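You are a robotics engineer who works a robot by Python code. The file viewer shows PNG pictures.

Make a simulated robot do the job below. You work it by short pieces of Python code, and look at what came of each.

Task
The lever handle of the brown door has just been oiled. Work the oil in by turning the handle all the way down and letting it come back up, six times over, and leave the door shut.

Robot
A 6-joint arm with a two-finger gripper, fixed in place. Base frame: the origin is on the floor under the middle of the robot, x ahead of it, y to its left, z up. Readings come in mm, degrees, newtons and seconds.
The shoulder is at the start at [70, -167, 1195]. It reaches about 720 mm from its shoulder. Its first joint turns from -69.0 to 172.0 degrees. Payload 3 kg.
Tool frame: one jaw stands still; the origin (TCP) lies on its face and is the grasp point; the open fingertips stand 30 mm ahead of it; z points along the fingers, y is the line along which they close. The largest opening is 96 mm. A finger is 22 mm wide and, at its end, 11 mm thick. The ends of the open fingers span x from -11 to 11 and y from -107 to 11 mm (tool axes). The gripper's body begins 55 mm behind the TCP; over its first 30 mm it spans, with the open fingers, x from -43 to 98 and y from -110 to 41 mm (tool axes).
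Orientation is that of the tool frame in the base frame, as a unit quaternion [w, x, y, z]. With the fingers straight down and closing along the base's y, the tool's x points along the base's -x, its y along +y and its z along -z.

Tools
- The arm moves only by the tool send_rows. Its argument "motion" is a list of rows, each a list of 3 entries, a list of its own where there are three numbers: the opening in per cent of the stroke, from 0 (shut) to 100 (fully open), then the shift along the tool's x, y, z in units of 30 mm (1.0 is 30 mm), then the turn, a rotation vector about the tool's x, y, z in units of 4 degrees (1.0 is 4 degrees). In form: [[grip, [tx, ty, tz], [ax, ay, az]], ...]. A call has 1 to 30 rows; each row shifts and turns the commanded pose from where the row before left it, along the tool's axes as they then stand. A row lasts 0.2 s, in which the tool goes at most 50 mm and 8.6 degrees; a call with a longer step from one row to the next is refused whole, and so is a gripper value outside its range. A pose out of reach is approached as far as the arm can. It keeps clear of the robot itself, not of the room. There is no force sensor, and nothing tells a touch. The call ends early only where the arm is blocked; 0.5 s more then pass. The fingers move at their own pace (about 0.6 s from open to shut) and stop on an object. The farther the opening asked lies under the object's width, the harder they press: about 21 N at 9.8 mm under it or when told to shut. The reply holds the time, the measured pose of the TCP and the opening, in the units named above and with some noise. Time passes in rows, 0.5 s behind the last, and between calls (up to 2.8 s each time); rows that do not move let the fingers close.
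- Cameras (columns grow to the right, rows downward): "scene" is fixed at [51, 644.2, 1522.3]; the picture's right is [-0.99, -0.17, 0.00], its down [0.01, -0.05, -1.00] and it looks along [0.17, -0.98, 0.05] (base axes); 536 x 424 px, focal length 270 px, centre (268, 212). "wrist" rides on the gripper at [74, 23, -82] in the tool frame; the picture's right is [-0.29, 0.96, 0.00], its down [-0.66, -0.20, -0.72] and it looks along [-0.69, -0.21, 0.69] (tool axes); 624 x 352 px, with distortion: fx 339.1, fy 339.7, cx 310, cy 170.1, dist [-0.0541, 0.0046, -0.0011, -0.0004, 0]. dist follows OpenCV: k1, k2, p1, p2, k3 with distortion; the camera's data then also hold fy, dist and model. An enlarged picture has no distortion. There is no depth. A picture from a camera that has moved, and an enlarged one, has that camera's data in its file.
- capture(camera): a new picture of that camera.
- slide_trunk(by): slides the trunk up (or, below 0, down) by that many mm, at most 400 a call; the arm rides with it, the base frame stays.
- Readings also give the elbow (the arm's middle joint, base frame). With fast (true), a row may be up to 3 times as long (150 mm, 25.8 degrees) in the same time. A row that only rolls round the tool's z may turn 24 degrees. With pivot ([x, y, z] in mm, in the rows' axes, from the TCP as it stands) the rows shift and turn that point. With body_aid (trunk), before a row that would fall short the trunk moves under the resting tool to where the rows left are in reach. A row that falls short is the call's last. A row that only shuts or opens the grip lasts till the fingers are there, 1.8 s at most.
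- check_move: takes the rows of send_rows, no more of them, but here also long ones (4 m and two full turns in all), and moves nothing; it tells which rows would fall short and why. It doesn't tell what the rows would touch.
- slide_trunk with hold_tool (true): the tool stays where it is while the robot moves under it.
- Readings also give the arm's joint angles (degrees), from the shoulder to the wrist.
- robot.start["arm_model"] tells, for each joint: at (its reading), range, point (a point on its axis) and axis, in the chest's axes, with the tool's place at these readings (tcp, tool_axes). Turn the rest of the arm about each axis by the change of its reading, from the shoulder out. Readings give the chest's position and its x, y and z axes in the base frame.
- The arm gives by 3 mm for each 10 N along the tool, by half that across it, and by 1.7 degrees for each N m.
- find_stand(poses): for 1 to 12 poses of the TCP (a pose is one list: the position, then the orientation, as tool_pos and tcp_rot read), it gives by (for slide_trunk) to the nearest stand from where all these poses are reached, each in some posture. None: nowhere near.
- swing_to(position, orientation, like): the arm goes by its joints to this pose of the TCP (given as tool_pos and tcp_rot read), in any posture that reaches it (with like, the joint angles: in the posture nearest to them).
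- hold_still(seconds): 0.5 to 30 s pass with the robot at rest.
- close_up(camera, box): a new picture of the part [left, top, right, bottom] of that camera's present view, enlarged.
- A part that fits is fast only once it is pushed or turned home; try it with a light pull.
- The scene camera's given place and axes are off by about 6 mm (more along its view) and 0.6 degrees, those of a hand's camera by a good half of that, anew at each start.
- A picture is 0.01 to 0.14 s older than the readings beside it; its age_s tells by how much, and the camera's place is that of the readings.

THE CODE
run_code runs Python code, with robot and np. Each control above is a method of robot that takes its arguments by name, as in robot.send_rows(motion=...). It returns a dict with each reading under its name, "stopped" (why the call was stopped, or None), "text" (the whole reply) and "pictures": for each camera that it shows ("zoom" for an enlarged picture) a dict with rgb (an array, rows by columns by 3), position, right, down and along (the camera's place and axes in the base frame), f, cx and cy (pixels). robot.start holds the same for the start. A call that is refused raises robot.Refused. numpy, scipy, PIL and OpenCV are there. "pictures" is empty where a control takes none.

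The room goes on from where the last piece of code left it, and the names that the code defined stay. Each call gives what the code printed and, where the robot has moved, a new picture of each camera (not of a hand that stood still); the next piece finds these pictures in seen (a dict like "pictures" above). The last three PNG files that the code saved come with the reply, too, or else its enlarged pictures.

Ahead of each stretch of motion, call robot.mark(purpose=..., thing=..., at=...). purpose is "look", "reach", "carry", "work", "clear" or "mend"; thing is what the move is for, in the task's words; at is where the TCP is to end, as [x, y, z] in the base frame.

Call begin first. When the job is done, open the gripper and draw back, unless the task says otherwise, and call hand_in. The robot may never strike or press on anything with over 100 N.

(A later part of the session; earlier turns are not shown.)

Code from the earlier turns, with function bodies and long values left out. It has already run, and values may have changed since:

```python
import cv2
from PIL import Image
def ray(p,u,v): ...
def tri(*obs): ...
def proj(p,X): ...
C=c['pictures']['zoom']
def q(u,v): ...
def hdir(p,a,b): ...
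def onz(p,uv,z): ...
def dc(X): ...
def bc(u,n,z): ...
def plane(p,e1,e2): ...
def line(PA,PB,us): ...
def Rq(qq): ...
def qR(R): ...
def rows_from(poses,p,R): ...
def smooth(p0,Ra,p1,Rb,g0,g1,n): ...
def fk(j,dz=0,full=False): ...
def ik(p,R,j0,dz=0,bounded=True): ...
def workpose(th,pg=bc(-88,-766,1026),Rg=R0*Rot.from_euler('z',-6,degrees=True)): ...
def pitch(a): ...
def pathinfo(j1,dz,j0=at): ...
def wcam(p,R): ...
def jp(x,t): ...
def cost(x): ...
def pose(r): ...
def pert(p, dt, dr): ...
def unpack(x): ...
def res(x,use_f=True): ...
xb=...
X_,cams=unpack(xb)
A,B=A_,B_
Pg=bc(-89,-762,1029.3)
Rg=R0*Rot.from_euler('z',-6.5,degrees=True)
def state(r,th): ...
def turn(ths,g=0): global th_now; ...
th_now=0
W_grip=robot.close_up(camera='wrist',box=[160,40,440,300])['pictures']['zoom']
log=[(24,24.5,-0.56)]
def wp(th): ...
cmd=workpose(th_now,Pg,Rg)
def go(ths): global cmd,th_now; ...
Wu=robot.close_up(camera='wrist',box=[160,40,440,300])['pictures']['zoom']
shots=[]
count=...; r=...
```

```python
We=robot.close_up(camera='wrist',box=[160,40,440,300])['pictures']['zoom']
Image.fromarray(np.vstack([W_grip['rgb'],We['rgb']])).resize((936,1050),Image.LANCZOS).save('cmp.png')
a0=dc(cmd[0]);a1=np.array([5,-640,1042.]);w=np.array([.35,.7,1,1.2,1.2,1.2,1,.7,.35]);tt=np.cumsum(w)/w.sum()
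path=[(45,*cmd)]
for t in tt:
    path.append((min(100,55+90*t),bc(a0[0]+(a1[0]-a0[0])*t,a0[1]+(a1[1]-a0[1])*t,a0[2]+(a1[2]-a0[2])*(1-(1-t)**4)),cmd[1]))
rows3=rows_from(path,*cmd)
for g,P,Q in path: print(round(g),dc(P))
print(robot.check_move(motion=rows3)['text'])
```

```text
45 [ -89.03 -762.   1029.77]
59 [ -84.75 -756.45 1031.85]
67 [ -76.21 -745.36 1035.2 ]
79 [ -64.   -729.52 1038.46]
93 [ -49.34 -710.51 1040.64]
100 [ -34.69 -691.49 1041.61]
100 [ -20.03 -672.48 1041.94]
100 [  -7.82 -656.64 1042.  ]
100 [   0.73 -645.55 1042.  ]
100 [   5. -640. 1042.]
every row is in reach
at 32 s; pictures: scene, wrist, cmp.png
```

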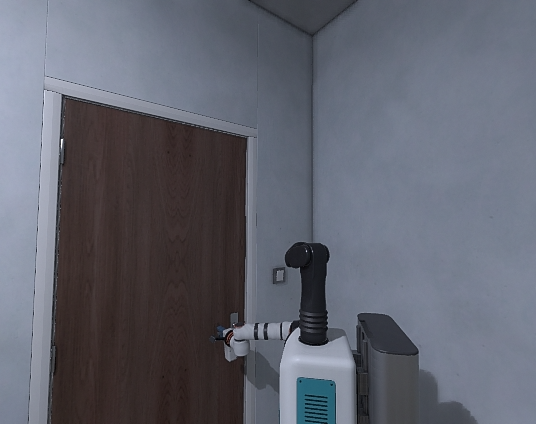

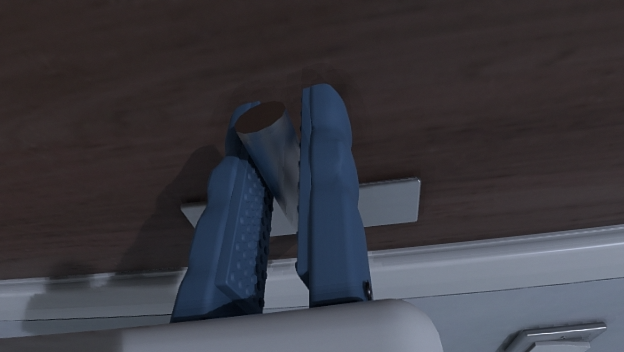

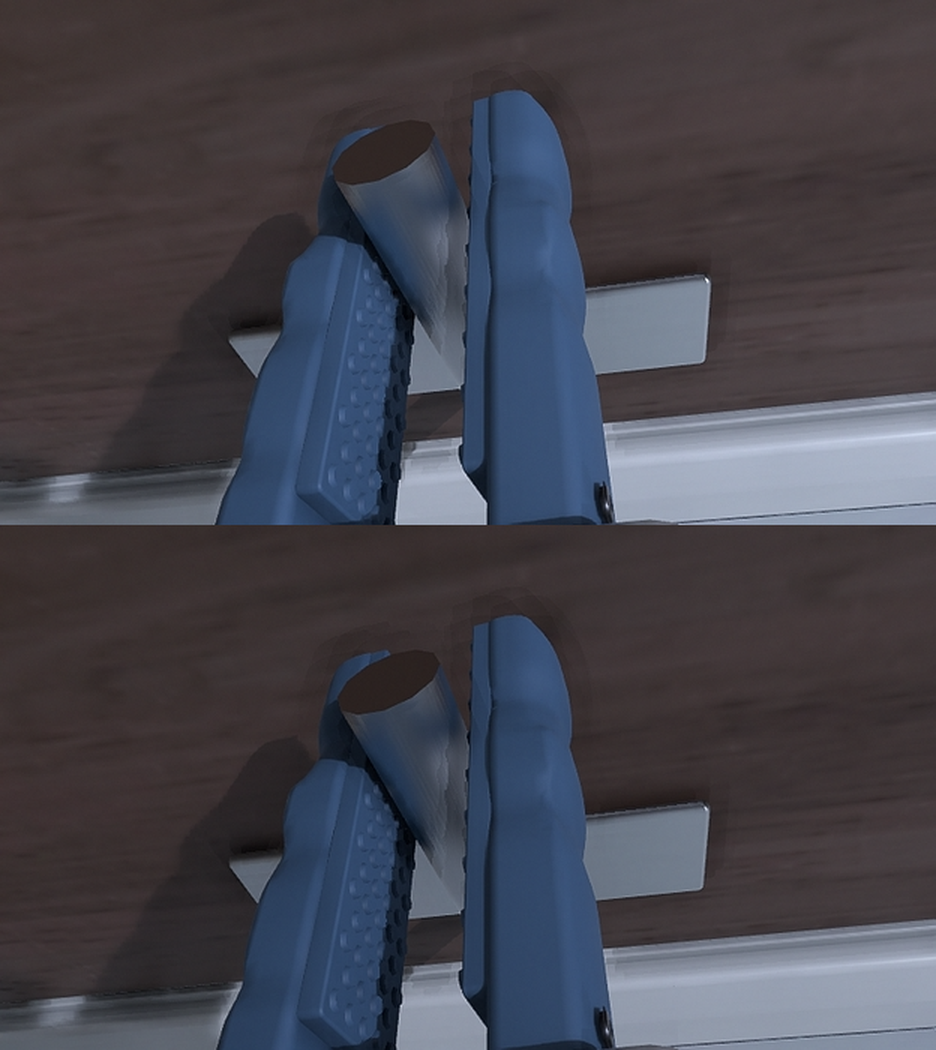

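```python
robot.mark(purpose='clear',thing='lever handle of the brown door',at=path[-1][1].tolist())
r=robot.send_rows(motion=rows3);print(r['text'])
A2=robot.close_up(camera='scene',box=[200,290,290,361])['pictures']['zoom']
C2=robot.close_up(camera='scene',box=[40,70,270,252])['pictures']['zoom']
Image.fromarray(np.vstack([np.hstack([A['rgb'],A2['rgb']]),np.hstack([C['rgb'],C2['rgb']])])).save('before_after.png')
K=robot.close_up(camera='wrist',box=[200,100,420,240])['pictures']['zoom']
im=cv2.resize(K['rgb'],None,fx=2,fy=2,interpolation=cv2.INTER_CUBIC);Kc=pert(K,xb[17:20],xb[20:23])
for k in ('tip','key','BL','BR','TL','TR'): cv2.circle(im,tuple(np.int32(proj(Kc,X_[k])*2+.5).tolist()),3,(255,255,0),-1)
Image.fromarray(im).save('K.png')
```

```text
time_s: 34.9
tool_pos: [460.1, -446.2, 1040.3]
tcp_rot: [0.667, 0.638, 0.303, 0.237]
gripper_width: 95.5
joint angles: [-9.8, 69.7, 0.0, 120.8, 157.8, 73.8, -7.6]
elbow: [80.4, -412.7, 1100.7]
joints allow a turn about the tool's z of: [180.0, -160.0]
trunk travel left (down, up): [-772.0, 168.0]
chest position: [0.8, -3.2, 1195.6]
chest axes: [[1.0, 0.0, -0.0002], [0.0, 1.0, 0.0025], [0.0002, -0.0025, 1.0]]
at 35 s; pictures: scene, wrist, before_after.png, K.png
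```

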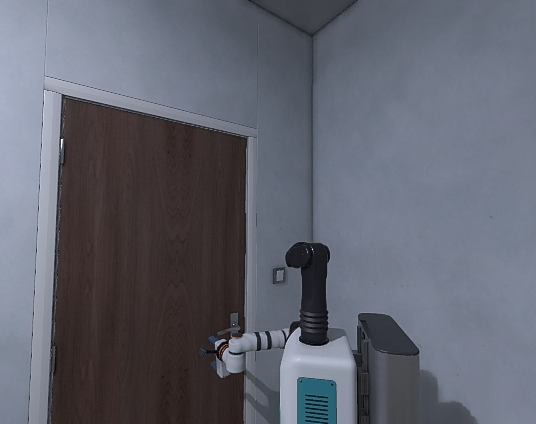

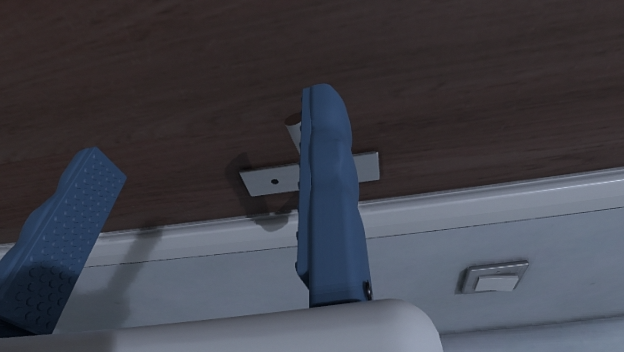

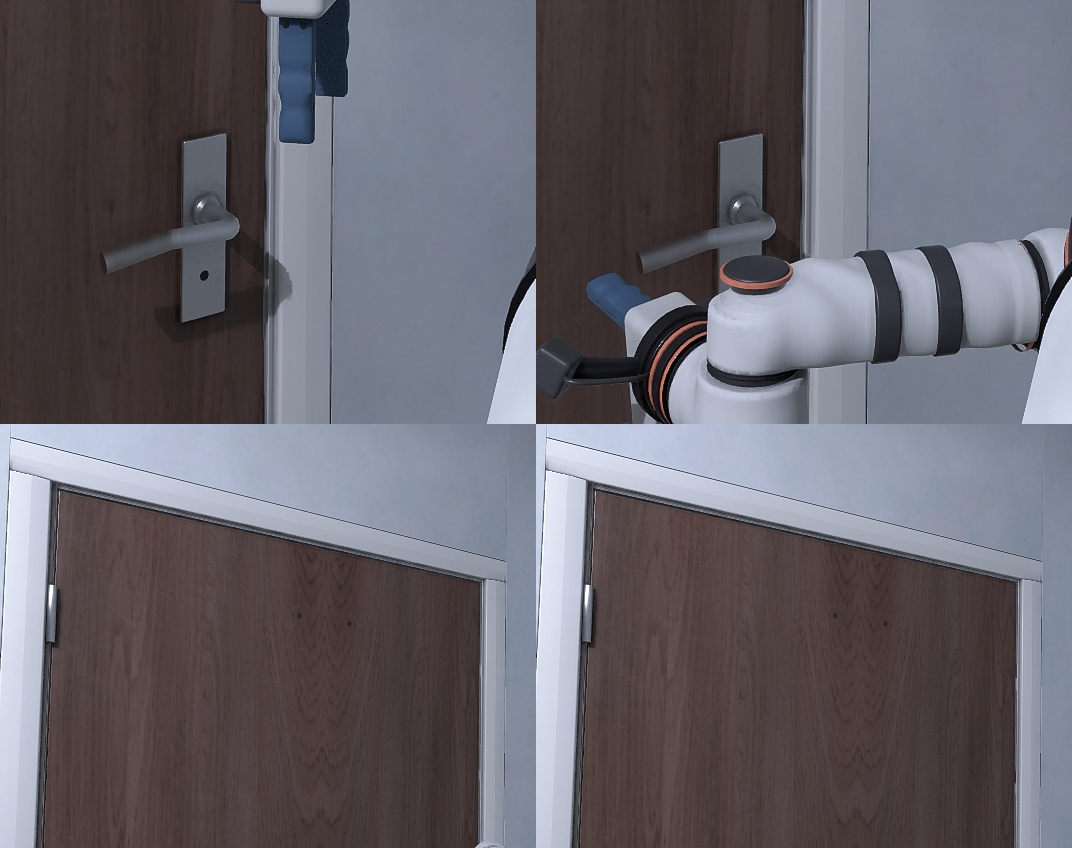

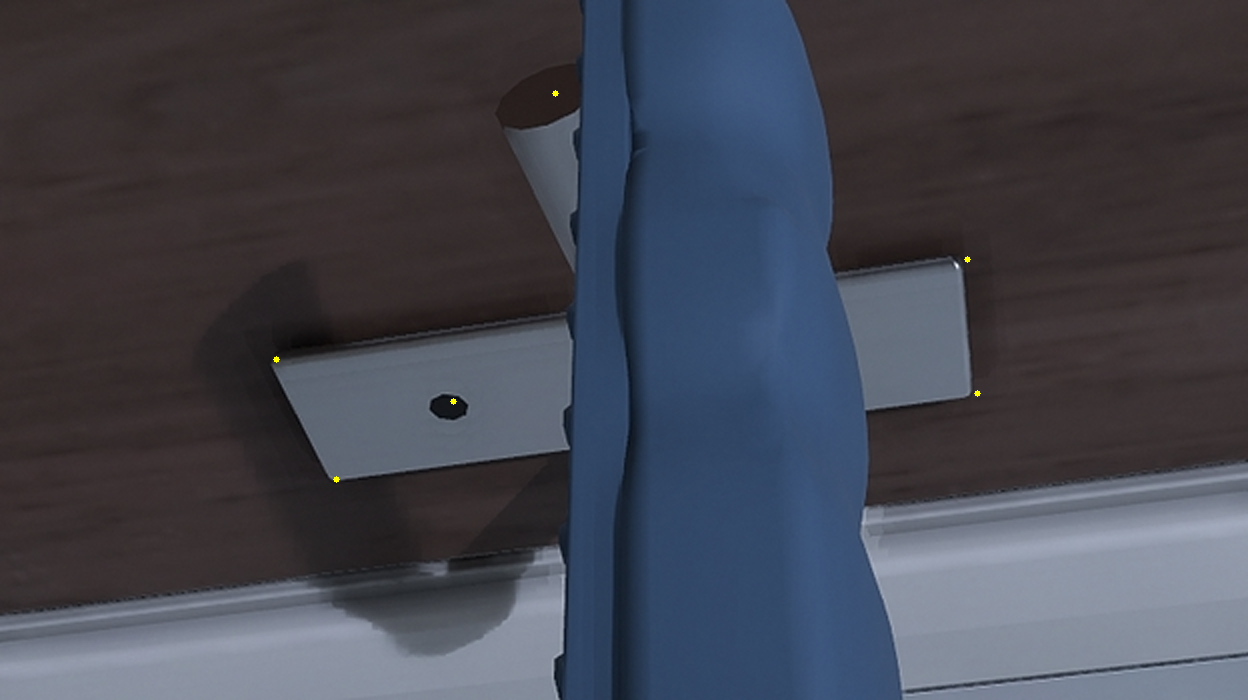

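Request:
hand_in()

```text
Handed in.
```

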